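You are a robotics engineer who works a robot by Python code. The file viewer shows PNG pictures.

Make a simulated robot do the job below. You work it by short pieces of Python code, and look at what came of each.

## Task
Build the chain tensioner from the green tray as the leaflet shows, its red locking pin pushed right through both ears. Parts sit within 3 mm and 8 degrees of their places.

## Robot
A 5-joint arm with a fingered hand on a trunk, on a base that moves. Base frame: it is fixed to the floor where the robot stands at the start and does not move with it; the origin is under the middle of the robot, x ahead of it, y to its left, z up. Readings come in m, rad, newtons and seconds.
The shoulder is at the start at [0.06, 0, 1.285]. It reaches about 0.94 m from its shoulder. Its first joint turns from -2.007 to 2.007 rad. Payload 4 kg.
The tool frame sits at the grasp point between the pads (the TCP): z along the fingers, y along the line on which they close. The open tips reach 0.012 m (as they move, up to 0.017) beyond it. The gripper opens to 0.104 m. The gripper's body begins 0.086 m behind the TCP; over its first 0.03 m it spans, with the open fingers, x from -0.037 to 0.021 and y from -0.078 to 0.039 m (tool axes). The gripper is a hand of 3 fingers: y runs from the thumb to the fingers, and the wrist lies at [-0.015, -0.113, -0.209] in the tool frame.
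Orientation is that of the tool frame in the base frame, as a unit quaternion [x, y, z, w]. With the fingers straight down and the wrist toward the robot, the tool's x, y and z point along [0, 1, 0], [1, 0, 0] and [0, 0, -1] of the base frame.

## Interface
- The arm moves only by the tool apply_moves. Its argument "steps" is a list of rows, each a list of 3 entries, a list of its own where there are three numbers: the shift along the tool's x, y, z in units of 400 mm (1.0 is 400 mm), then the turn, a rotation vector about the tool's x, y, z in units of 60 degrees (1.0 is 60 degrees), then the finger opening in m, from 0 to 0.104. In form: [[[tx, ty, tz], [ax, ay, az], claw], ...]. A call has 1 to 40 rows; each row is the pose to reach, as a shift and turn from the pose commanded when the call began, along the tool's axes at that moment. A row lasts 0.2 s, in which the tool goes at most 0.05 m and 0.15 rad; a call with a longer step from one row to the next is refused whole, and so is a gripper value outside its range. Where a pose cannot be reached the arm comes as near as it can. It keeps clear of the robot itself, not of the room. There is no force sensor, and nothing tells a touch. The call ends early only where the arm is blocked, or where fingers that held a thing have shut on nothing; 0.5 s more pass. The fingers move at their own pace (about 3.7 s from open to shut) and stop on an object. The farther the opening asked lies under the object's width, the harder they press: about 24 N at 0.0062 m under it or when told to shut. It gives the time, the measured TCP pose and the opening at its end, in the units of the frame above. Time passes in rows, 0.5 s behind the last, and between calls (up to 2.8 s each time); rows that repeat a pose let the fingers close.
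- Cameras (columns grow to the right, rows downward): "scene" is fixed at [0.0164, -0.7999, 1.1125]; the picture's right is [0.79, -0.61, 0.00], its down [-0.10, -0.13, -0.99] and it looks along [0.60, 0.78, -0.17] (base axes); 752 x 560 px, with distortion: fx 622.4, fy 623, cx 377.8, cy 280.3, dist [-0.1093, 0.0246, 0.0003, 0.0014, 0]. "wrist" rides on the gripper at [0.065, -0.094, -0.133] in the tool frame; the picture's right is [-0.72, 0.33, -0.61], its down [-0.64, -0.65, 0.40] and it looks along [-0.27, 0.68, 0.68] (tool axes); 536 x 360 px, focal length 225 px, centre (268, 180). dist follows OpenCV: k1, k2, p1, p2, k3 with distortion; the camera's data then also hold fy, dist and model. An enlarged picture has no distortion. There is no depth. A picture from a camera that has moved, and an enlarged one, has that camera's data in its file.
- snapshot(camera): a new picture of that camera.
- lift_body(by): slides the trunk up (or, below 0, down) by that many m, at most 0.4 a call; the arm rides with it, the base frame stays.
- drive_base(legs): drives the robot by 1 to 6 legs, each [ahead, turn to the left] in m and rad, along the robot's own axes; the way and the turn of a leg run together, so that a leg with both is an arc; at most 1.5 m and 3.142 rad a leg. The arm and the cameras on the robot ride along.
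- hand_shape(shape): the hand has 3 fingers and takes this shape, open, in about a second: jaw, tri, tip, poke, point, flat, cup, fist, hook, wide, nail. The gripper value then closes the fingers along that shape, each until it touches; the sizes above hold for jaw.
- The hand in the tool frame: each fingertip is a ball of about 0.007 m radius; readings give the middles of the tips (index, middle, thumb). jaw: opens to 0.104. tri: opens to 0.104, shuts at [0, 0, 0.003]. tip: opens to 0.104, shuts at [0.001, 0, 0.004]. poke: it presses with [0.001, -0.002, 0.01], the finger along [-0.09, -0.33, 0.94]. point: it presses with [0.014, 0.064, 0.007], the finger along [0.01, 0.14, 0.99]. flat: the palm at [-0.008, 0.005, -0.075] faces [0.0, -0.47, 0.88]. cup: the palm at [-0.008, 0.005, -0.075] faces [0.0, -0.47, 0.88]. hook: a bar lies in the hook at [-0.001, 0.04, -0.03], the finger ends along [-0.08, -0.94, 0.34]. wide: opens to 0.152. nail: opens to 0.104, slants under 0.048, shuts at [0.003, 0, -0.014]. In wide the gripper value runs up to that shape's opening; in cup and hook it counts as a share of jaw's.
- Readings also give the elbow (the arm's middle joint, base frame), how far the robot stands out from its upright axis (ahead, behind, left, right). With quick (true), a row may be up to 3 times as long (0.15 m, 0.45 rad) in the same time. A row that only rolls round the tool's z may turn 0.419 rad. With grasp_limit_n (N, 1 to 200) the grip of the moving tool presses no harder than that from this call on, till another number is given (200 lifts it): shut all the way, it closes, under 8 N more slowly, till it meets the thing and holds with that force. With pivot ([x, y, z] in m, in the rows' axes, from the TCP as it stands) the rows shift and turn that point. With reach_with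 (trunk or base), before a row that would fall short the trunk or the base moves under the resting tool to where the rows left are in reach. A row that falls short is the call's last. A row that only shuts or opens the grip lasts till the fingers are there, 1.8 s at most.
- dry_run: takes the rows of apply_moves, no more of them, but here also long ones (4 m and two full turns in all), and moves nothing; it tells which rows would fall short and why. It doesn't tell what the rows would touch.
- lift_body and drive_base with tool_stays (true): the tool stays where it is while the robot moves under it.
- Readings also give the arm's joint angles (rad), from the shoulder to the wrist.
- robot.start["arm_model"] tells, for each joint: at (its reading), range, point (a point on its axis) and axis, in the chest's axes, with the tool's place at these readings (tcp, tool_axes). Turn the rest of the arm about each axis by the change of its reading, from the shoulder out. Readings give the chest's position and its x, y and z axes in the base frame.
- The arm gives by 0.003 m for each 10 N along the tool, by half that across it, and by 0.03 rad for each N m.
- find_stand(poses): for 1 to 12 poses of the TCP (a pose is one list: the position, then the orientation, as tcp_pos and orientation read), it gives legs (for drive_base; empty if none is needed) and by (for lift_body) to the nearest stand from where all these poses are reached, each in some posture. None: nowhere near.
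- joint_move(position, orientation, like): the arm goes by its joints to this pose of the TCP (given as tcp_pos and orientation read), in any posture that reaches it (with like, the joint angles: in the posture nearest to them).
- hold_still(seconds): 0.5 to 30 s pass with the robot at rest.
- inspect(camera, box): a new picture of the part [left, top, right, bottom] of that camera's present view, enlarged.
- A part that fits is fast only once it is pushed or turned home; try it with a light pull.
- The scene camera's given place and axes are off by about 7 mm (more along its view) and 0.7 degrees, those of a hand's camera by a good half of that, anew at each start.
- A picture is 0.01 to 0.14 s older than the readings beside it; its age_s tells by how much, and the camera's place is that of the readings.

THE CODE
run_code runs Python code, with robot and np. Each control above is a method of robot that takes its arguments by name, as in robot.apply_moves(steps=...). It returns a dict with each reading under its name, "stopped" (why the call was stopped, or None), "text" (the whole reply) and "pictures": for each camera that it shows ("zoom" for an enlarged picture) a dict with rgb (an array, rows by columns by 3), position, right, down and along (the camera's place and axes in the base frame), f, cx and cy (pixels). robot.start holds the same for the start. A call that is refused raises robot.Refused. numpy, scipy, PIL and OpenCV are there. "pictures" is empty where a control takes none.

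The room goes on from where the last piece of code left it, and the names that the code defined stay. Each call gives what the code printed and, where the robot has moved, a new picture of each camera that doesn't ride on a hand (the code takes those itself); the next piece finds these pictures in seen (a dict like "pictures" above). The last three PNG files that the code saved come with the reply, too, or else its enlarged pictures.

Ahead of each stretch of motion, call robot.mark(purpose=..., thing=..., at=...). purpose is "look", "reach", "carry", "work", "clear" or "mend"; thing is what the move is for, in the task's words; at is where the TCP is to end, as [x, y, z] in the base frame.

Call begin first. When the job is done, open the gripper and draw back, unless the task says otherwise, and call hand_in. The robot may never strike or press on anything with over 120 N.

Request:
begin()

```text
The code runs in /workdir/runs/start0.
clock: 0.0
tcp_pos: [0.2785, 0.1909, 0.6154]
orientation: [0.407, 0.777, 0.449, 0.171]
gripper_width: 0.1037
shape: jaw
fingertips: [[0.0052, 0.0578, 0.0034], [-0.0112, 0.0597, 0.0038], [0.0003, -0.0588, 0.0018]]
joint angles: [-0.651, 2.59, 0.0, 0.92, 0.0, -2.011, 0.099]
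elbow: [0.1767, 0.0886, 0.9746]
trunk travel left (down, up): [-0.798, 0.192]
robot x, y, heading: [0.0002, -0.0035, 0.001]
stands out: [0.329, 0.286, 0.326, 0.326]
chest position: [-0.0001, -0.0008, 1.2852]
chest axes: [[1.0, 0.0, 0.0], [0.0, 1.0, -0.0001], [0.0, 0.0001, 1.0]]
at 0 s; pictures: scene
```

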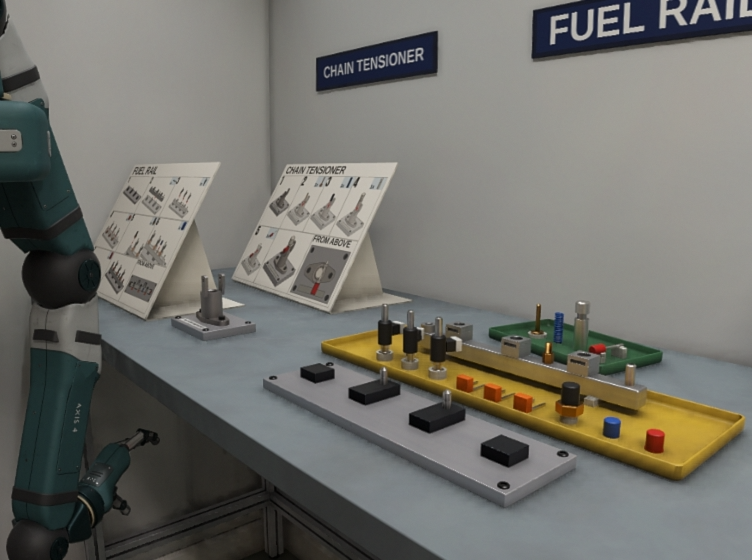

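```python
print(robot.start.keys())
print(robot.start['arm_model'])
from PIL import Image
r=robot.inspect(camera='scene',box=[225,150,415,320]); Image.fromarray(r['pictures']['zoom']['rgb']).save('a.png'); print(r['text'])
r=robot.inspect(camera='scene',box=[480,280,680,400]); Image.fromarray(r['pictures']['zoom']['rgb']).save('b.png')
r=robot.inspect(camera='scene',box=[160,260,270,350]); Image.fromarray(r['pictures']['zoom']['rgb']).save('c.png')
```

```text
dict_keys(['stopped', 'text', 'clock', 'tcp_pos', 'orientation', 'gripper_width', 'shape', 'fingertips', 'joint angles', 'elbow', 'trunk travel left (down, up)', 'robot x, y, heading', 'stands out', 'chest position', 'chest axes', 'pictures', 'arm_model'])
{'at': [-0.65101, 2.59042, 0.0, 0.91892, 0.0, -2.0101, 0.10018], 'range': [[-1.95477, 1.95477], [-0.31416, 2.70526], [0.0, 0.0], [0.03491, 2.56563], [0.0, 0.0], [-2.00713, 2.00713], [-3.00197, 3.00197]], 'point': [[0.06, -0.0001, -0.0999], [0.06, -0.0001, 0.0001], [0.1024, 0.0322, -0.0867], [0.1761, 0.0883, -0.3086], [0.1713, 0.0847, -0.4279], [0.1024, 0.0322, -0.653], [0.1579, 0.0745, -0.648]], 'axis': [[0.0, 0.0001, -1.0], [-0.6059, 0.7955, 0.0001], [0.0, 0.0, 0.0], [-0.6059, 0.7955, 0.0001], [0.0, 0.0, 0.0], [-0.6059, 0.7955, 0.0001], [0.7935, 0.6044, 0.0715]], 'slides': [False, False, False, False, False, False, False], 'tcp': [0.2798, 0.1907, -0.6697], 'tool_axes': [[-0.6086, 0.7872, 0.0999], [0.4808, 0.2657, 0.8356], [0.6312, 0.5565, -0.5402]]}
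3.27 times; it has an f, cx and cy of its own
at 0 s; pictures: a.png, b.png, c.png
```

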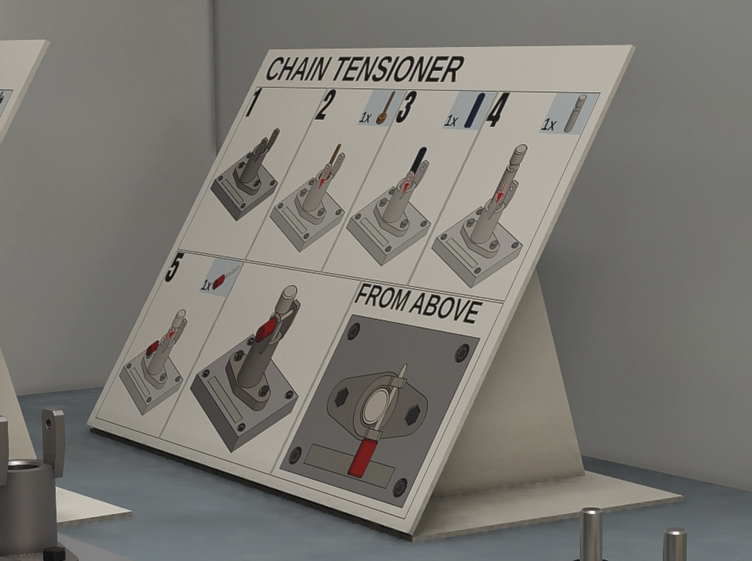

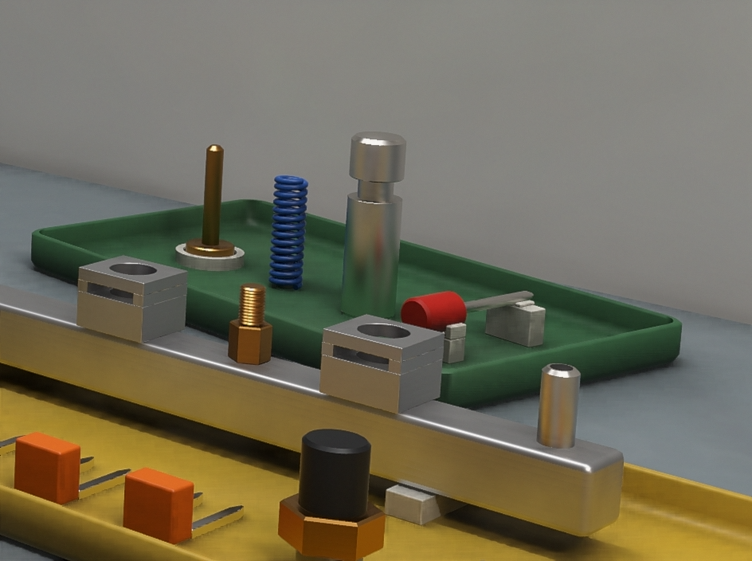

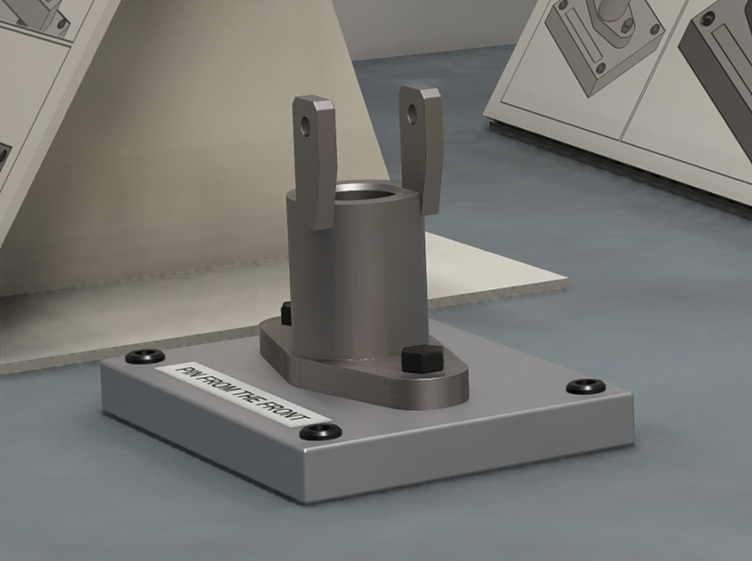

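```python
def zoom(cam,box,name):
    r=robot.inspect(camera=cam,box=box); p=r['pictures']['zoom']; Image.fromarray(p['rgb']).save(name); return p
zoom('scene',[272,168,342,222],'a.png')
zoom('scene',[322,168,392,228],'b.png')
zoom('scene',[245,208,325,272],'c.png')
```

```text
at 0 s; pictures: a.png, b.png, c.png
```

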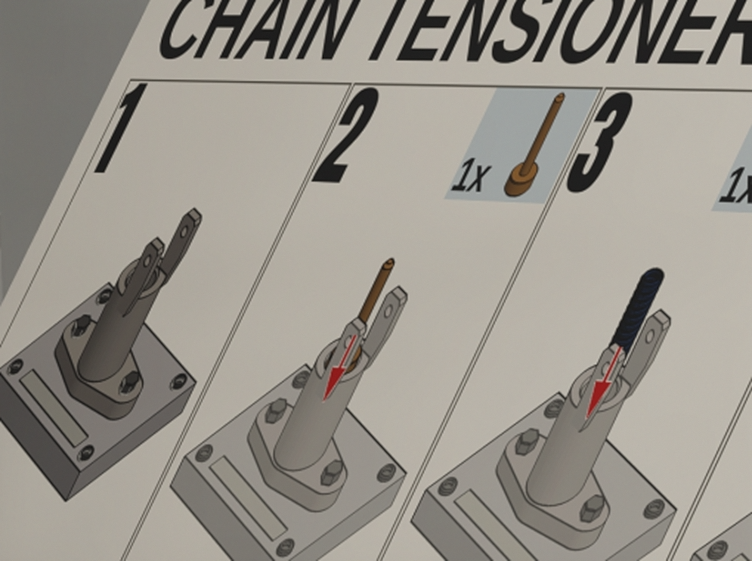

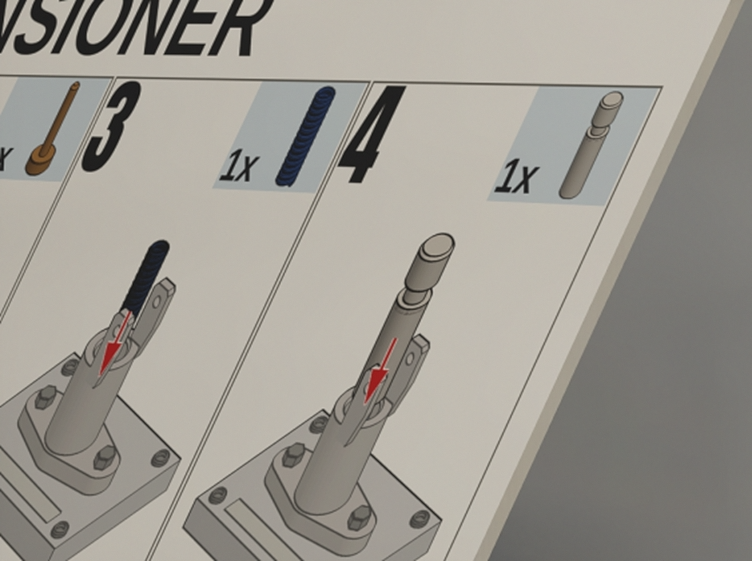

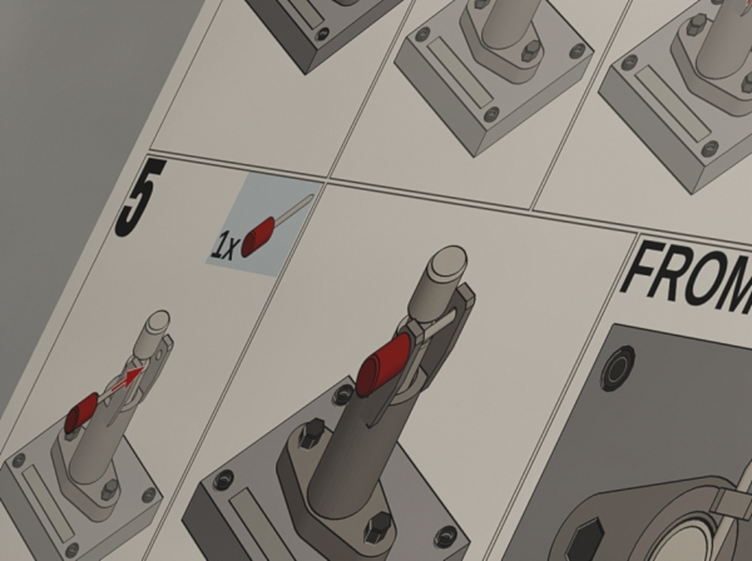

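```python
zoom('scene',[285,215,365,285],'a.png')
zoom('scene',[560,290,640,375],'b.png')
r=robot.snapshot(camera='wrist'); p=r['pictures']['wrist']; Image.fromarray(p['rgb']).save('c.png'); print({k:v for k,v in p.items() if k!='rgb'})
print({k:v for k,v in robot.start['pictures']['scene'].items() if k!='rgb'})
```

```text
{'position': array([0.1105, 0.1424, 0.6155]), 'right': array([ 0.2081, -0.8211,  0.5315]), 'down': array([ 0.3321, -0.4518, -0.828 ]), 'along': array([0.92  , 0.3488, 0.1787]), 'f': 224.8, 'cx': 268.0, 'cy': 180.0, 'age_s': 0.047}
{'position': array([ 0.0164, -0.7999,  1.1125]), 'right': array([ 0.7895, -0.6137,  0.    ]), 'down': array([-0.1027, -0.1322, -0.9859]), 'along': array([ 0.605 ,  0.7784, -0.1674]), 'f': 622.4, 'cx': 377.8, 'cy': 280.3, 'fy': 623.0, 'dist': array([-0.1093,  0.0246,  0.0003,  0.0014,  0.    ]), 'model': 'radial', 'age_s': 0.107}
at 0 s; pictures: a.png, b.png, c.png
```

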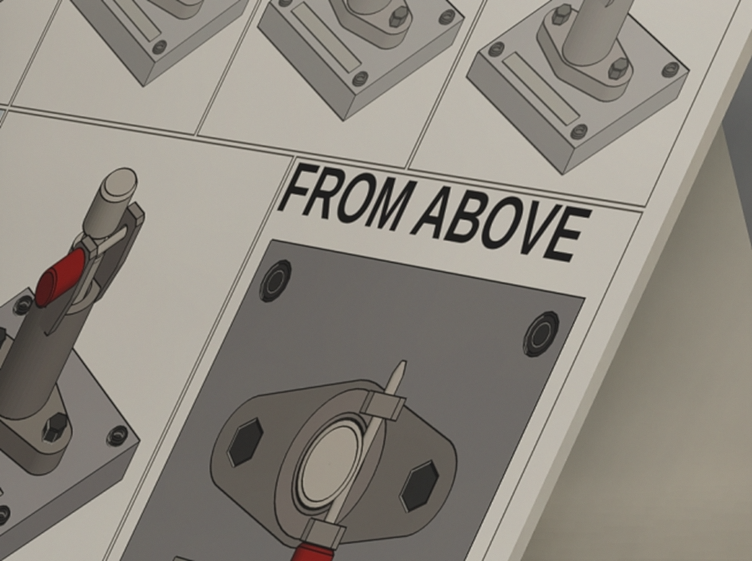

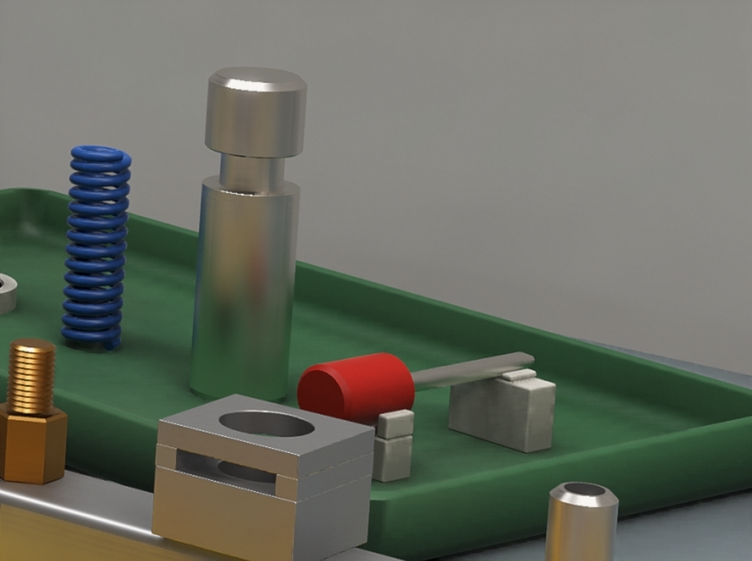

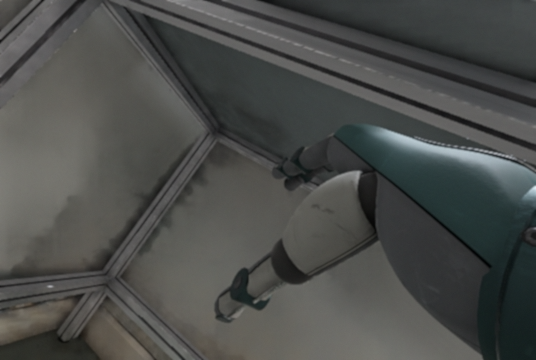

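```python
import cv2
from scipy.spatial.transform import Rotation as Rot
def ray(p,u,v):
    if 'dist' in p and p['dist'] is not None:
        K=np.array([[p['f'],0,p['cx']],[0,p.get('fy',p['f']),p['cy']],[0,0,1]])
        x,y=cv2.undistortPoints(np.array([[[u,v]]],float),K,np.array(p['dist']))[0,0]
    else:
        x=(u-p['cx'])/p['f']; y=(v-p['cy'])/p.get('fy',p['f'])
    d=x*p['right']+y*p['down']+p['along']
    return np.array(p['position']),d/np.linalg.norm(d)
def onz(p,u,v,z):
    o,d=ray(p,u,v); return o+d*(z-o[2])/d[2]
def tri(rays):
    A=np.zeros((3,3));b=np.zeros(3)
    for o,d in rays:
        M=np.eye(3)-np.outer(d,d);A+=M;b+=M@o
    X=np.linalg.solve(A,b)
    return X,[np.linalg.norm(np.cross(X-o,d)) for o,d in rays]
np.set_printoptions(precision=4,suppress=True,linewidth=160)
S0=robot.start['pictures']['scene']; W0=p
Image.fromarray(S0['rgb']).resize((1504,1120),Image.LANCZOS).save('a.png')
z1=zoom('scene',[80,320,380,560],'b.png')
Image.fromarray(W0['rgb']).resize((1072,720),Image.LANCZOS).save('c.png')
print({k:v for k,v in z1.items() if k!='rgb'})
print(tri([ray(S0,270,495),ray(W0,108,280)]))
for z in (0.8,0.85,0.9):
    print(z,[onz(S0,*q,z) for q in [(105,340),(340,550),(204,341),(257,331),(172,327),(580,350),(490,335),(662,362)]])
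```

```text
{'position': array([ 0.0164, -0.7999,  1.1125]), 'right': array([ 0.7895, -0.6137,  0.    ]), 'down': array([-0.1027, -0.1322, -0.9859]), 'along': array([ 0.605 ,  0.7784, -0.1674]), 'f': 1376.6, 'cx': 719.7, 'cy': -87.8, 'age_s': 0.107}
(array([0.7659, 0.6653, 0.2143]), [np.float64(0.003539453730800677), np.float64(0.003539453730800502)])
0.8 [array([0.301 , 0.4321, 0.8   ]), array([ 0.2808, -0.4071,  0.8   ]), array([0.4561, 0.3093, 0.8   ]), array([0.5739, 0.318 , 0.8   ]), array([0.4452, 0.4566, 0.8   ]), array([ 0.9716, -0.1706,  0.8   ]), array([0.9243, 0.006 , 0.8   ]), array([ 1.0175, -0.3056,  0.8   ])]
0.85 [array([0.2554, 0.235 , 0.85  ]), array([ 0.2385, -0.4699,  0.85  ]), array([0.3857, 0.1319, 0.85  ]), array([0.4847, 0.1392, 0.85  ]), array([0.3766, 0.2556, 0.85  ]), array([ 0.8188, -0.2713,  0.85  ]), array([ 0.779, -0.123,  0.85 ]), array([ 0.8573, -0.3847,  0.85  ])]
0.9 [array([0.2099, 0.0379, 0.9   ]), array([ 0.1962, -0.5328,  0.9   ]), array([ 0.3154, -0.0456,  0.9   ]), array([ 0.3955, -0.0397,  0.9   ]), array([0.308 , 0.0545, 0.9   ]), array([ 0.666, -0.372,  0.9  ]), array([ 0.6338, -0.2519,  0.9   ]), array([ 0.6971, -0.4638,  0.9   ])]
at 0 s; pictures: a.png, b.png, c.png
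```

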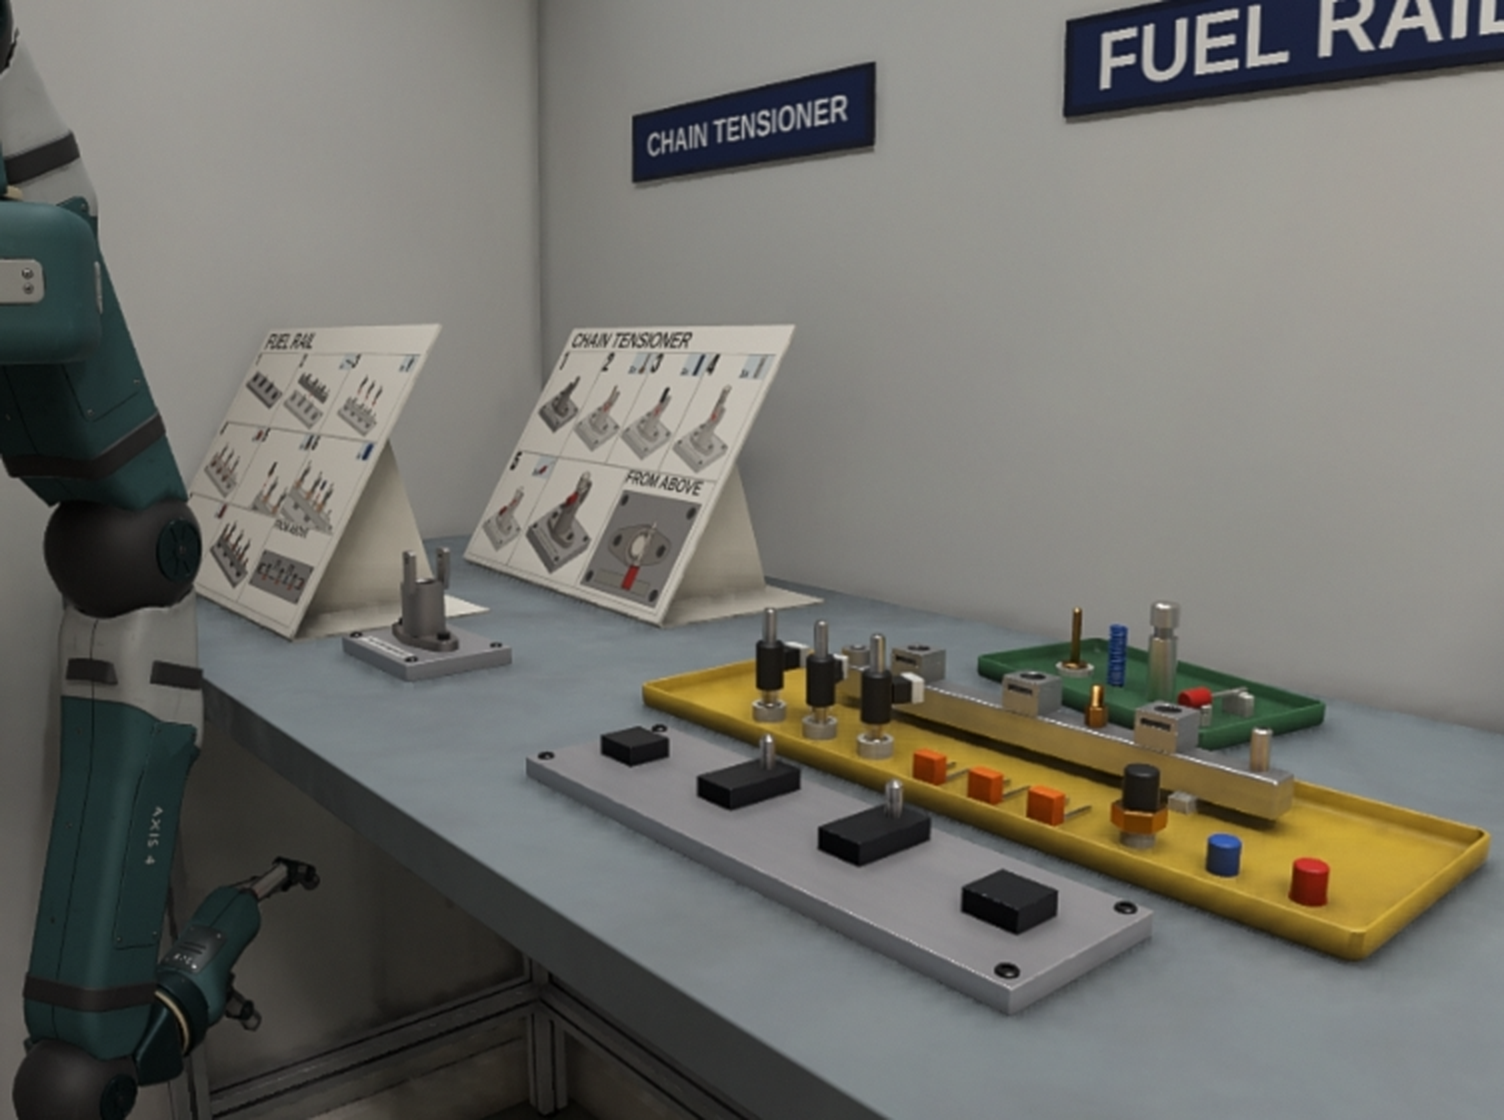

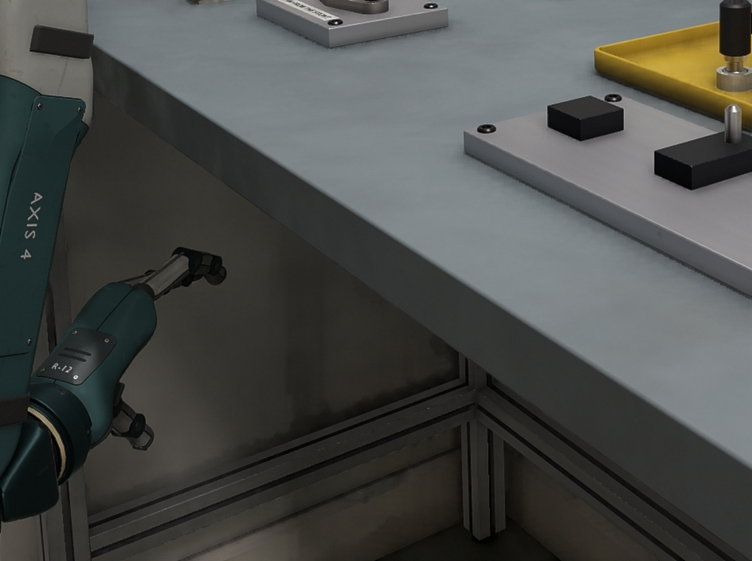

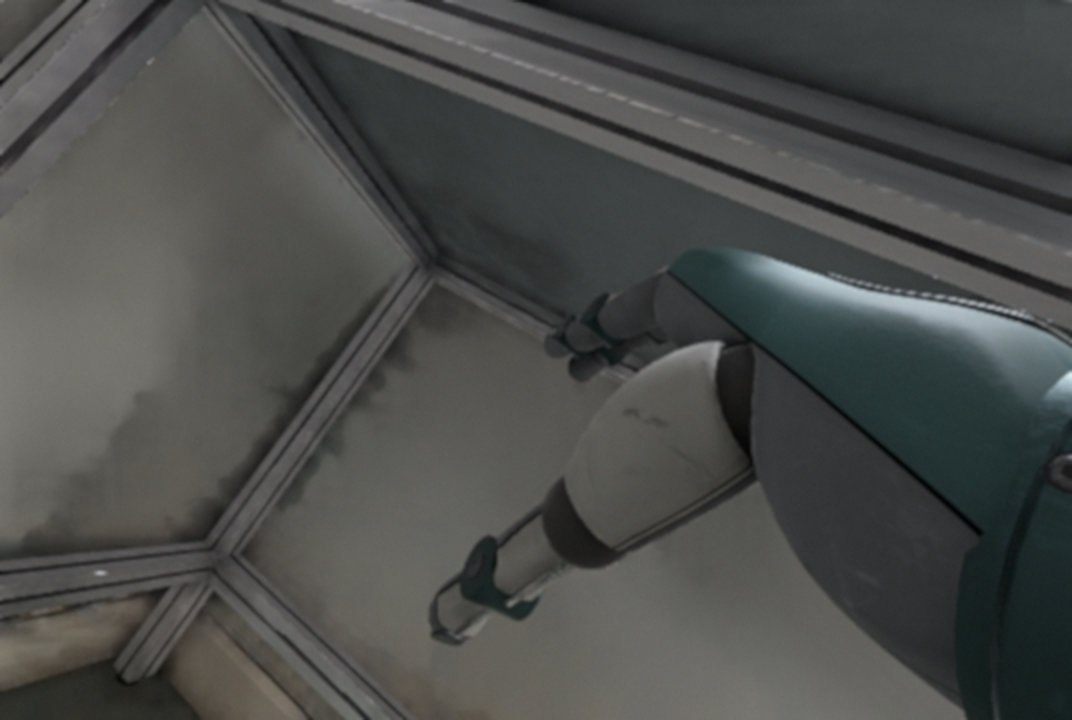

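```python
def onx(p,u,v,x):
    o,d=ray(p,u,v); return o+d*(x-o[0])/d[0]
print('far top',onx(W0,215,133,0.766), onx(W0,219,130,0.766))
print('foot',tri([ray(z1,483,540),ray(W0,63,340)]))
zw=zoom('wrist',[336,0,536,170],'a.png')
# edge lines as slopes in xz
for nm,p_,pts in [('scene top',z1,[(100,45),(400,243),(740,468)]),('scene bottom',z1,[(100,100),(400,312),(740,550)]),('wrist beam low',W0,[(150,15),(400,108)]),('wrist beam up',W0,[(230,0),(535,81)])]:
    print(nm,[ (lambda o,d:d[2]/d[0])(*ray(p_,*q)) for q in pts])
```

```text
far top [0.766  0.6632 0.8007] [0.766  0.6567 0.8177]
foot (array([0.7711, 0.6728, 0.0066]), [np.float64(0.002418046859701105), np.float64(0.0024180468597009173)])
scene top [np.float64(-1.09522335857514), np.float64(-1.0185040921707416), np.float64(-0.9830976096049001)]
scene bottom [np.float64(-1.2815025735671288), np.float64(-1.1580058741104773), np.float64(-1.0968664667716297)]
wrist beam low [np.float64(0.8949588000348333), np.float64(0.8078268227062277)]
wrist beam up [np.float64(1.214795637467638), np.float64(1.1505592137369456)]
at 0 s; pictures: a.png
```

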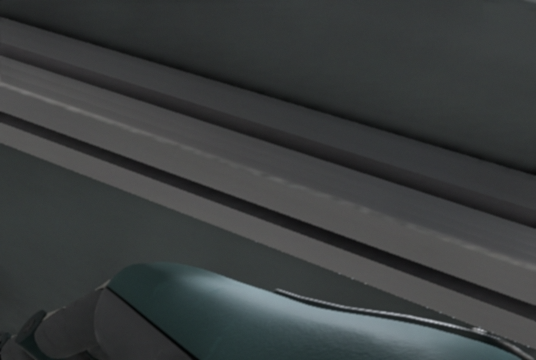

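```python
from scipy.optimize import least_squares
AM=robot.start['arm_model']
JI=[0,1,3,5,6]
q0=np.array(AM['at'])[JI]; PT=np.array(AM['point'])[JI]; AX=np.array(AM['axis'])[JI]; AX/=np.linalg.norm(AX,axis=1)[:,None]
QR=np.array(AM['range'])[JI]
R00=Rot.from_matrix(np.array(AM['tool_axes']).T).as_matrix(); P00=np.array(AM['tcp'])
def fk_c(q,pts=False):
    R=np.eye(3);t=np.zeros(3);J=[]
    for i in range(5):
        J.append(R@PT[i]+t)
        Ri=Rot.from_rotvec(AX[i]*(q[i]-q0[i])).as_matrix()
        t=t+R@(PT[i]-Ri@PT[i]);R=R@Ri
    return (R@P00+t,R@R00,np.array(J)) if pts else (R@P00+t,R@R00)
def chest(r): return np.array(r['chest position']),Rot.from_matrix(np.array(r['chest axes']).T).as_matrix()
def pose(r): return np.array(r['tcp_pos']),Rot.from_quat(r['orientation']).as_matrix()
def qof(r): return np.array(r['joint angles'])[JI]
def fk(q,C):
    p,R=fk_c(q);return C[0]+C[1]@p,C[1]@R
print(fk(qof(robot.start),chest(robot.start)),pose(robot.start))
print('roll axis in tool',R00.T@AX[4],'wrist',R00.T@(PT[3]-P00), R00.T@(PT[4]-P00))
zF=zoom('scene',[160,260,270,350],'a.png')
zT=zoom('scene',[515,285,635,375],'b.png')
zR=zoom('scene',[0,0,200,300],'c.png')
for z in (0.85,0.86,0.87):
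    print(z,'plate',[onz(zF,*q,z) for q in [(103,413),(305,503),(634,443)]])
    print('  tray',[onz(S0,*q,z+0.003) for q in [(537,336),(558,342),(581,349),(602,362),(620,355)]], onz(S0,751,559,z))
```

```text
(array([0.2797, 0.1897, 0.6156]), array([[-0.6086,  0.4801,  0.6318],
       [ 0.7873,  0.2664,  0.556 ],
       [ 0.0986,  0.8358, -0.5401]])) (array([0.2785, 0.1909, 0.6154]), array([[-0.6103,  0.4788,  0.6311],
       [ 0.7859,  0.2657,  0.5584],
       [ 0.0997,  0.8368, -0.5384]]))
roll axis in tool [0.     0.6019 0.7986] wrist [-0.0151 -0.1135 -0.2092] [-0.0151 -0.0714 -0.1533]
0.85 plate [array([0.3773, 0.2602, 0.85  ]), array([0.3846, 0.132 , 0.85  ]), array([0.4808, 0.1364, 0.85  ])]
  tray [array([ 0.8259, -0.1835,  0.853 ]), array([ 0.8218, -0.2281,  0.853 ]), array([ 0.8156, -0.2751,  0.853 ]), array([ 0.781 , -0.3336,  0.853 ]), array([ 0.8328, -0.3311,  0.853 ])] [ 0.4537 -0.6651  0.85  ]
0.86 plate [array([0.3635, 0.2199, 0.86  ]), array([0.3706, 0.0965, 0.86  ]), array([0.4631, 0.1007, 0.86  ])]
  tray [array([ 0.7947, -0.2073,  0.863 ]), array([ 0.7908, -0.2502,  0.863 ]), array([ 0.7848, -0.2953,  0.863 ]), array([ 0.7516, -0.3516,  0.863 ]), array([ 0.8014, -0.3492,  0.863 ])] [ 0.437  -0.6702  0.86  ]
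0.87 plate [array([0.3498, 0.1795, 0.87  ]), array([0.3566, 0.061 , 0.87  ]), array([0.4454, 0.0651, 0.87  ])]
  tray [array([ 0.7635, -0.231 ,  0.873 ]), array([ 0.7597, -0.2722,  0.873 ]), array([ 0.754 , -0.3156,  0.873 ]), array([ 0.7221, -0.3696,  0.873 ]), array([ 0.7699, -0.3672,  0.873 ])] [ 0.4204 -0.6753  0.87  ]
at 0 s; pictures: a.png, b.png, c.png
```

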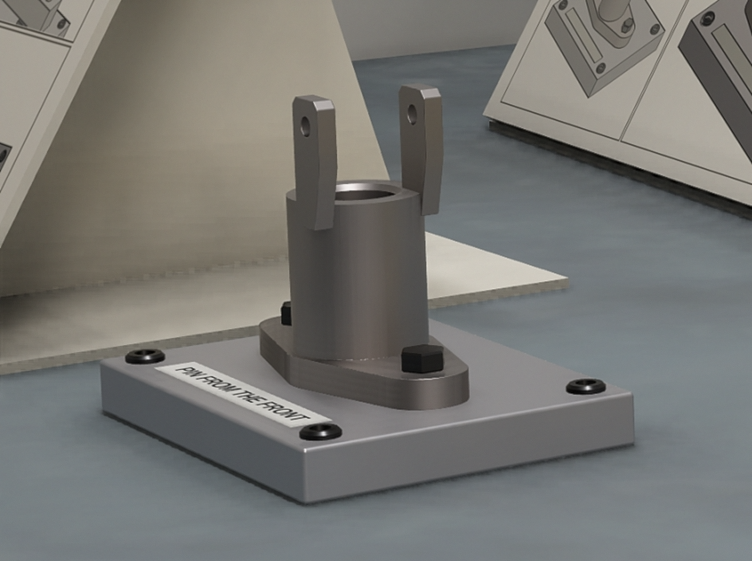

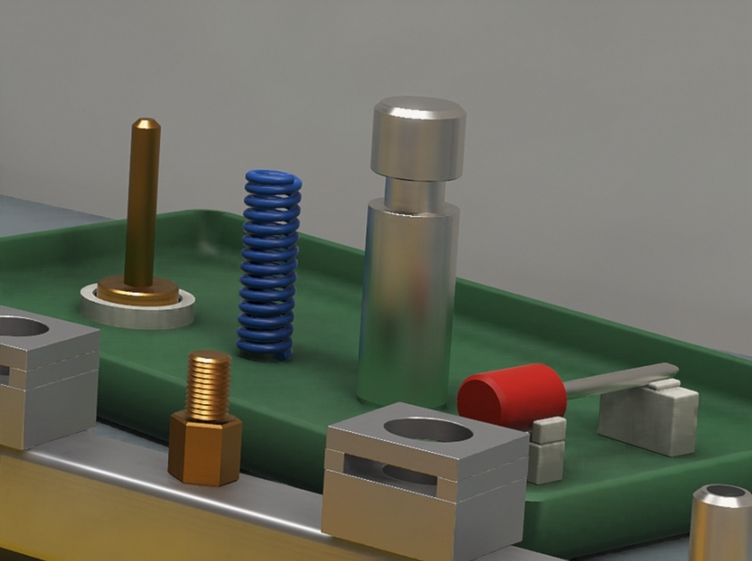

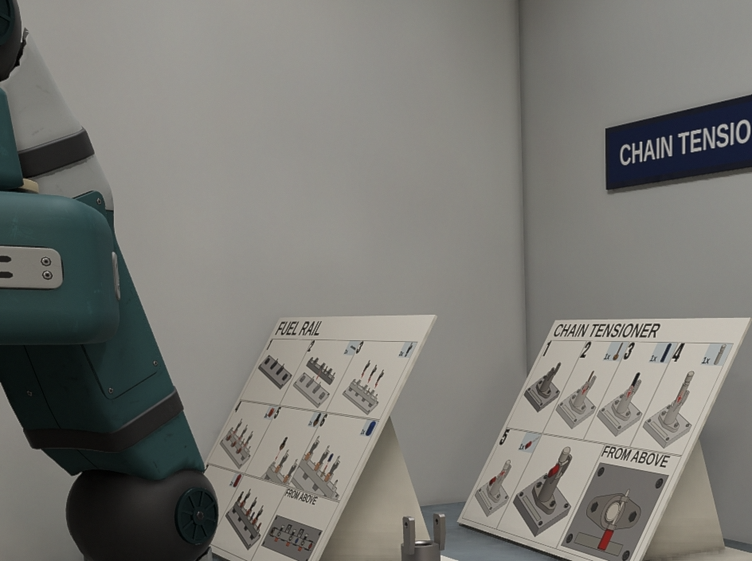

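```python
LOG=[]; PICS={}
def show(r):
    print({k:r.get(k) for k in ['stopped','clock','tcp_pos','orientation','gripper_width','fingertips','joint angles','robot x, y, heading','chest position','stands out']})
robot.mark(purpose='reach',thing='brass spring guide in the green tray (hand out from under the bench first)',at=[0.03,0.19,0.615])
cur=robot.drive_base(legs=[[-0.25,0]]); show(cur)
def ik(p,R,C,qi,wr=0.1):
    def f(q):
        pp,RR=fk(q,C); return np.r_[pp-p,wr*Rot.from_matrix(RR@R.T).as_rotvec()]
    s=least_squares(f,np.clip(qi,QR[:,0]+1e-4,QR[:,1]-1e-4),bounds=(QR[:,0],QR[:,1]),xtol=1e-12,ftol=1e-12)
    return s.x,s.fun
A_T=R00.T@AX[4]
def ikp(p,pitch,roll,C,qi=None):
    # pitch: how far the roll axis points below level (rad), in the arm's plane
    pc=C[1].T@(p-C[0])
    if qi is None: qi=np.array([-np.arctan2(pc[1],pc[0]-0.06),1.0,1.3,0.2,roll])
    def mk(x): return np.array([x[0],x[1],x[2],pitch+PK-x[1]-x[2],roll])
    s=least_squares(lambda x:fk_c(mk(x))[0]-pc,qi[:3],xtol=1e-13,ftol=1e-13)
    q=mk(s.x)
    assert np.linalg.norm(s.fun)<1e-4 and (q>QR[:,0]-0.005).all() and (q<QR[:,1]+0.005).all(),(q,s.fun)
    return q
PK=q0[1]+q0[2]+q0[3]+np.arcsin(AX[4][2])
def pitch_of(q): return q[1]+q[2]+q[3]-PK
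PD=np.arctan2(A_T[2],A_T[1])
def rows_from(qs,qstart,grips):
    p0,R0=fk_c(qstart);rows=[]
    for q,g in zip(qs,grips):
        p,R=fk_c(q)
        rows.append([list(map(float,R0.T@(p-p0)/0.4)),list(map(float,Rot.from_matrix(R0.T@R).as_rotvec()/(np.pi/3))),float(g)])
    return rows
def resample(dense,dl=0.042,da=0.13,ease=True):
    P=[fk_c(q) for q in dense]
    c=[0]
    for (p1,R1),(p2,R2) in zip(P[:-1],P[1:]):
        c.append(c[-1]+max(np.linalg.norm(p2-p1)/dl,Rot.from_matrix(R1.T@R2).magnitude()/da)+1e-9)
    c=np.array(c);T=c[-1]
    n=max(1,int(np.ceil(T)))
    while True:
        w=np.array([min(1,(i+1)/2.5,(n-i)/2.5) for i in range(n)]) if ease else np.ones(n)
        if w.sum()>=T:break
        n+=1
    s=np.cumsum(w)/w.sum()*T
    D=np.array(dense)
    return [np.array([np.interp(x,c,D[:,j]) for j in range(5)]) for x in s]
C=chest(cur);qa=qof(cur)
az=0.55
tgt=C[0]+np.array([0.06+0.42*np.cos(az),0.42*np.sin(az),0]);tgt[2]=1.06
qb=ikp(tgt,PD,0,C);print(qb,fk(qb,C))
qs=resample([qa+(qb-qa)*t for t in np.linspace(0,1,60)])
for q in qs:
    p_,R_=fk(q,C);print(p_,p_+R_@np.array([0,0.07,0.01]),p_+R_@np.array([0,-0.07,0.01]))
rows=rows_from(qs,qa,np.linspace(0.1,0.04,len(qs)))
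print(robot.dry_run(steps=rows)['text'])
```

```text
{'stopped': None, 'clock': 2.0, 'tcp_pos': [0.0372, 0.19, 0.6168], 'orientation': [0.409, 0.776, 0.448, 0.172], 'gripper_width': 0.1037, 'fingertips': [[0.0052, 0.0578, 0.0034], [-0.0112, 0.0597, 0.0038], [0.0003, -0.0588, 0.0018]], 'joint angles': [-0.651, 2.59, 0.0, 0.918, 0.0, -2.011, 0.099], 'robot x, y, heading': [-0.2418, -0.0032, 0.002], 'chest position': [-0.2434, 0.0006, 1.2849], 'stands out': [0.329, 0.286, 0.326, 0.326]}
[-0.5174  0.3524  2.4473 -0.304   0.    ] (array([0.1747, 0.2201, 1.06  ]), array([[-0.4923,  0.8704,  0.0004],
       [ 0.8704,  0.4923,  0.    ],
       [-0.0002,  0.0004, -1.    ]]))
[0.0509 0.1999 0.6164] [0.0915 0.2244 0.6688] [0.0229 0.1862 0.553 ]
[0.0773 0.2176 0.6194] [0.1195 0.2432 0.6701] [0.0476 0.2026 0.5571]
[0.1103 0.239  0.6265] [0.1543 0.2659 0.6749] [0.0782 0.2223 0.5657]
[0.1428 0.2594 0.6376] [0.1887 0.2876 0.6834] [0.1084 0.2409 0.5786]
[0.1744 0.2783 0.6531] [0.2222 0.3077 0.6961] [0.1376 0.258  0.5961]
[0.2044 0.2952 0.6732] [0.2541 0.3257 0.7131] [0.1652 0.2731 0.6186]
[0.2319 0.3095 0.6983] [0.2835 0.3412 0.7348] [0.1903 0.2857 0.6463]
[0.2559 0.3205 0.7282] [0.3093 0.3532 0.761 ] [0.2117 0.295  0.6792]
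[0.275  0.3275 0.7624] [0.3302 0.3611 0.7912] [0.2284 0.3004 0.7168]
[0.2882 0.33   0.8   ] [0.3449 0.3644 0.8245] [0.2391 0.3014 0.7579]
[0.2945 0.3278 0.8393] [0.3527 0.3627 0.8594] [0.2432 0.2978 0.801 ]
[0.2939 0.3211 0.8786] [0.3531 0.3564 0.8942] [0.2404 0.29   0.8443]
[0.2866 0.3106 0.9163] [0.3467 0.3461 0.9275] [0.2314 0.2785 0.886 ]
[0.2735 0.2969 0.9515] [0.3343 0.3325 0.9583] [0.2167 0.2641 0.9252]
[0.2556 0.2809 0.9833] [0.3167 0.3164 0.9859] [0.1974 0.2474 0.9609]
[0.2336 0.2631 1.0114] [0.2949 0.2984 1.01  ] [0.1743 0.2292 0.993 ]
[0.2083 0.244  1.0358] [0.2696 0.279  1.0304] [0.1482 0.2098 1.0212]
[0.1863 0.2282 1.0525] [0.2473 0.2628 1.0441] [0.1256 0.1938 1.041 ]
[0.1747 0.2201 1.06  ] [0.2356 0.2546 1.05  ] [0.1137 0.1857 1.05  ]
would fall short: row 1, 2, 3, 4, 5, 6, 7, 8, 9, 10, 11, 12, 13, 14, 15, 16, 17, 18, 19 (row 1: the arm would meet the robot's body; short by 0.005 m and 0.0 rad; another posture of the arm reaches the last pose; with reach_with the robot looks for a place from which the rows are in reach)
fingertips at the last pose, as now bent (base frame): [[0.223, 0.254, 1.056], [0.232, 0.239, 1.055], [0.124, 0.191, 1.058]]
at 2 s; pictures: scene
```

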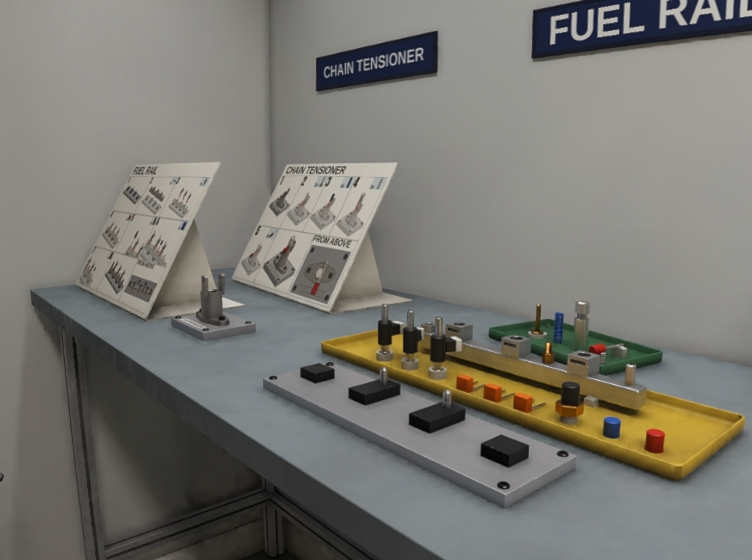

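```python
def cyl(q):
    p,_=fk_c(q);return np.array([np.hypot(p[0]-0.06,p[1]),np.arctan2(p[1],p[0]-0.06),p[2],pitch_of(q),q[4]])
C0=(np.zeros(3),np.eye(3))
def uncyl(c,qi): return ikp(np.array([0.06+c[0]*np.cos(c[1]),c[0]*np.sin(c[1]),c[2]]),c[3],c[4],C0,qi)
def bez(cs,n=50):
    from math import comb
    m=len(cs)-1
    return [sum(comb(m,k)*t**k*(1-t)**(m-k)*np.array(cs[k]) for k in range(m+1)) for t in np.linspace(0,1,n)]
def dense_cyl(cl,qi):
    out=[]
    for c in cl:
        qi=uncyl(c,qi);out.append(qi)
    return out
ca=cyl(qa);print(ca)
cb=np.array([0.43,ca[1],1.06-1.285,PD,0])
cm=np.array([0.42,ca[1],0.66-1.285,0.2,0.05])
qs=resample(dense_cyl(bez([ca,cm,cb]),qa))
for q in qs:
    p_,R_=fk(q,C);print(q,p_,p_+R_@np.array([0,0.074,0.01]))
rows=rows_from(qs,qa,[0.1037]*len(qs))
print(robot.dry_run(steps=rows)['text'])
r=robot.snapshot(camera='wrist');W1=r['pictures']['wrist'];Image.fromarray(W1['rgb']).resize((1072,720),Image.LANCZOS).save('a.png')
S1=seen['scene']
```

```text
[ 0.2916  0.7143 -0.6693 -0.0738  0.099 ]
[-0.6546  2.5141  1.017  -2.0011  0.0934] [0.0486 0.2002 0.622 ] [0.0916 0.2268 0.677 ]
[-0.6603  2.357   1.2232 -1.979   0.0826] [0.0677 0.2167 0.6405] [0.1132 0.2463 0.6918]
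[-0.6652  2.1661  1.4659 -1.9394  0.0706] [0.0864 0.2328 0.6709] [0.1348 0.2659 0.7171]
[-0.6686  1.9849  1.6795 -1.8824  0.0603] [0.1003 0.2448 0.7055] [0.1514 0.2809 0.7464]
[-0.671   1.8095  1.8648 -1.8061  0.0513] [0.1109 0.254  0.7422] [0.1642 0.2926 0.7775]
[-0.6729  1.635   2.0247 -1.7081  0.0432] [0.1191 0.2611 0.7799] [0.1741 0.3018 0.8096]
[-0.6744  1.4575  2.1605 -1.5857  0.0359] [0.1255 0.2666 0.8182] [0.1819 0.3091 0.8423]
[-0.6756  1.2748  2.2722 -1.4361  0.0291] [0.1304 0.2709 0.8568] [0.188  0.3148 0.8754]
[-0.6766  1.0869  2.3586 -1.2577  0.0228] [0.1343 0.2743 0.8957] [0.1925 0.3192 0.9086]
[-0.6775  0.897   2.4176 -1.0515  0.0169] [0.1373 0.2769 0.9347] [0.1959 0.3226 0.9421]
[-0.6782  0.7123  2.4478 -0.8231  0.0113] [0.1396 0.2789 0.9738] [0.1982 0.3251 0.9757]
[-0.6788  0.5417  2.4495 -0.5814  0.006 ] [0.1411 0.2802 1.013 ] [0.1995 0.3266 1.0094]
[-0.6793  0.4218  2.4307 -0.3852  0.002 ] [0.142  0.281  1.0444] [0.2    0.3274 1.0365]
[-0.6795  0.3683  2.4153 -0.2878  0.    ] [0.1423 0.2813 1.0601] [0.2    0.3276 1.0501]
would fall short: row 1, 2, 3, 4, 5, 6, 7, 8, 9, 10, 11, 12, 13, 14 (row 1: the arm would meet the robot's body; short by 0.011 m and 0.017 rad; another posture of the arm reaches the last pose; with reach_with the robot looks for a place from which the rows are in reach)
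fingertips at the last pose, as now bent (base frame): [[0.184, 0.322, 1.056], [0.196, 0.309, 1.055], [0.097, 0.244, 1.058]]
at 2 s; pictures: scene, a.png
```

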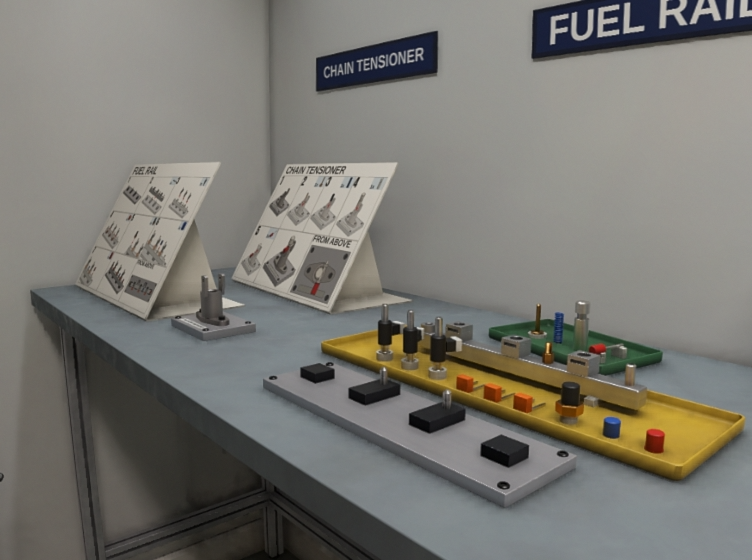

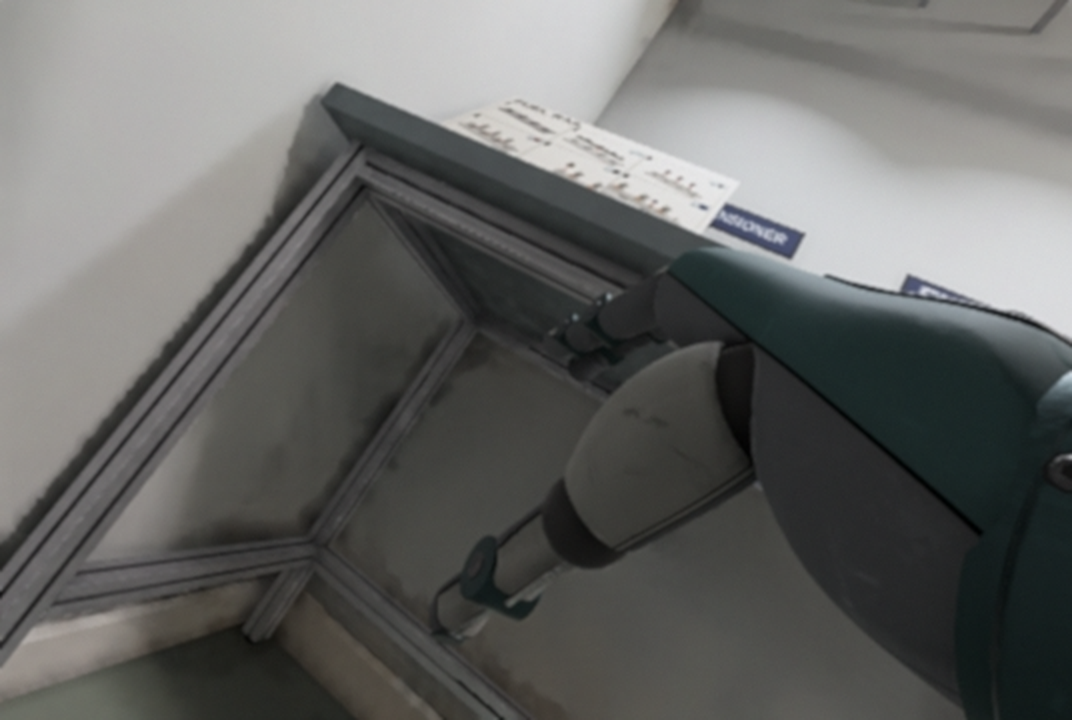

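```python
print(tri([ray(S1,31,291),ray(W1,168,41.5)]))
print(tri([ray(S1,219,162),ray(W1,369.5,91)]))
def dry(rows):
    t=robot.dry_run(steps=rows)['text'];return t.split('\n')[0]
print('null',dry([[[0,0,0],[0,0,0],0.1037]]))
for j in range(5):
    for d in (-0.05,0.05):
        q=qa.copy();q[j]+=d
        print(j,d,dry(rows_from([q],qa,[0.1037])))
print(dry(rows_from([qs[-1]],qa,[0.1037])))
```

```text
(array([0.2123, 0.6908, 0.8668]), [np.float64(0.003128236280022402), np.float64(0.0031282362800222115)])
(array([0.4781, 0.2502, 1.1343]), [np.float64(0.003319946063002393), np.float64(0.0033199460630021923)])
null every row is in reach
0 -0.05 every row is in reach
0 0.05 every row is in reach
1 -0.05 would fall short: row 1 (row 1: the arm would meet the robot's body; short by 0.017 m and 0.017 rad; no clear posture reaches the last pose from here; with reach_with the robot looks for a place from which the rows are in reach)
1 0.05 would fall short: row 1 (row 1: the arm would meet the robot's body; short by 0.023 m and 0.035 rad; no clear posture reaches the last pose from here; with reach_with the robot looks for a place from which the rows are in reach)
2 -0.05 every row is in reach
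2 0.05 every row is in reach
3 -0.05 would fall short: row 1 (row 1: joint 4 at its end (1 is at the shoulder); short by 0.012 m and 0.052 rad; no clear posture reaches the last pose from here; with reach_with the robot looks for a place from which the rows are in reach)
3 0.05 every row is in reach
4 -0.05 every row is in reach
4 0.05 every row is in reach
would fall short: row 1 (row 1: joint 4 at its end (1 is at the shoulder); short by 0.465 m and 1.012 rad; another posture of the arm reaches the last pose; with reach_with the robot looks for a place from which the rows are in reach)
at 2 s; pictures: scene
```

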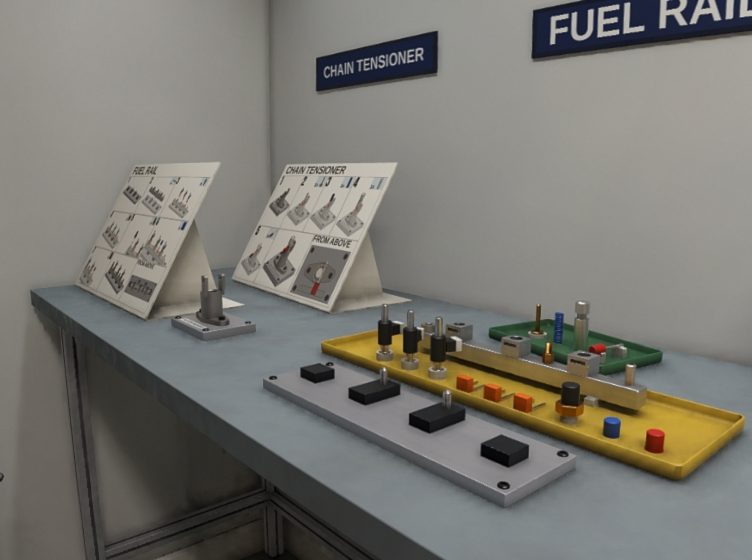

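```python
for j0 in (-1.5,-1.2,-1.0,-0.85,-0.75,-0.55,-0.45,-0.3,-0.15,0,0.3):
    q1=qa.copy();q1[0]=j0
    pre=[qa+(q1-qa)*t for t in np.linspace(0,1,1+int(np.ceil(abs(j0-qa[0])/0.1)))[1:]]
    post=[np.r_[j0,q[1:]] for q in qs]
    print(j0,len(pre),dry(rows_from(pre+post,qa,[0.1037]*40))[:200])
for d in (0.005,0.01,0.02,0.03,0.1,0.2,0.3):
    q=qa.copy();q[1]-=d;q[2]+=d*1.3;q[3]+=0.01
    print(d,dry(rows_from([q],qa,[0.1037]))[:200])
```

```text
-1.5 9 would fall short: row 12, 13, 14, 15, 16, 17, 18, 19, 20, 21, 22, 23 (row 12: the arm would meet the robot's body; short by 0.031 m and 0.07 rad; another posture of the arm reaches the last pose; with
-1.2 6 would fall short: row 9, 10, 11, 12, 13, 14, 15, 16, 17, 18, 19, 20 (row 9: the arm would meet the robot's body; short by 0.023 m and 0.052 rad; another posture of the arm reaches the last pose; with 
-1.0 4 would fall short: row 6, 7, 8, 9, 10, 11, 12, 13, 14, 15, 16, 17, 18 (row 6: the arm would meet the robot's body; short by 0.016 m and 0.035 rad; another posture of the arm reaches the last pose; with
-0.85 2 would fall short: row 4, 5, 6, 7, 8, 9, 10, 11, 12, 13, 14, 15, 16 (row 4: the arm would meet the robot's body; short by 0.028 m and 0.07 rad; another posture of the arm reaches the last pose; with re
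-0.75 1 would fall short: row 2, 3, 4, 5, 6, 7, 8, 9, 10, 11, 12, 13, 14, 15 (row 2: the arm would meet the robot's body; short by 0.005 m and 0.017 rad; another posture of the arm reaches the last pose; with
-0.55 2 would fall short: row 3, 4, 5, 6, 7, 8, 9, 10, 11, 12, 13, 14, 15, 16 (row 3: the arm would meet the robot's body; short by 0.014 m and 0.035 rad; another posture of the arm reaches the last pose; wit
-0.45 3 would fall short: row 3, 4, 5, 6, 7, 8, 9, 10, 11, 12, 13, 14, 15, 16, 17 (row 3: the arm would meet the robot's body; short by 0.02 m and 0.07 rad; another posture of the arm reaches the last pose; w
-0.3 4 would fall short: row 2, 3, 4, 5, 6, 7, 8, 9, 10, 11, 12, 13, 14, 15, 16, 17, 18 (row 2: the arm would meet the robot's body; short by 0.013 m and 0.052 rad; another posture of the arm reaches the las
-0.15 6 would fall short: row 2, 3, 4, 5, 6, 7, 8, 9, 10, 11, 12, 13, 14, 15, 16, 17, 18, 19, 20 (row 2: the arm would meet the robot's body; short by 0.011 m and 0.035 rad; another posture of the arm reaches
0 7 would fall short: row 2, 3, 4, 5, 6, 7, 8, 9, 10, 11, 12, 13, 14, 15, 16, 17, 18, 19, 20, 21 (row 2: the arm would meet the robot's body; short by 0.016 m and 0.052 rad; another posture of the arm rea
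0.3 10 would fall short: row 2, 3, 4, 5, 6, 7, 8, 9, 10, 11, 12, 13, 14, 15, 16, 17, 18, 19, 20, 21, 22, 23, 24 (row 2: the arm would meet the robot's body; short by 0.017 m and 0.052 rad; another posture of
0.005 every row is in reach
0.01 every row is in reach
0.02 every row is in reach
0.03 every row is in reach
0.1 would fall short: row 1 (row 1: the arm would meet the robot's body; short by 0.016 m and 0.035 rad; no clear posture reaches the last pose from here; with reach_with the robot looks for a place from 
0.2 would fall short: row 1 (row 1: the arm would meet the robot's body; short by 0.039 m and 0.052 rad; the last pose is in reach with the trunk moved by 0.05 m; with reach_with the robot looks for a pla
0.3 would fall short: row 1 (row 1: the arm would meet the robot's body; short by 0.062 m and 0.087 rad; no clear posture reaches the last pose from here; with reach_with the robot looks for a place from
at 2 s; pictures: scene
```

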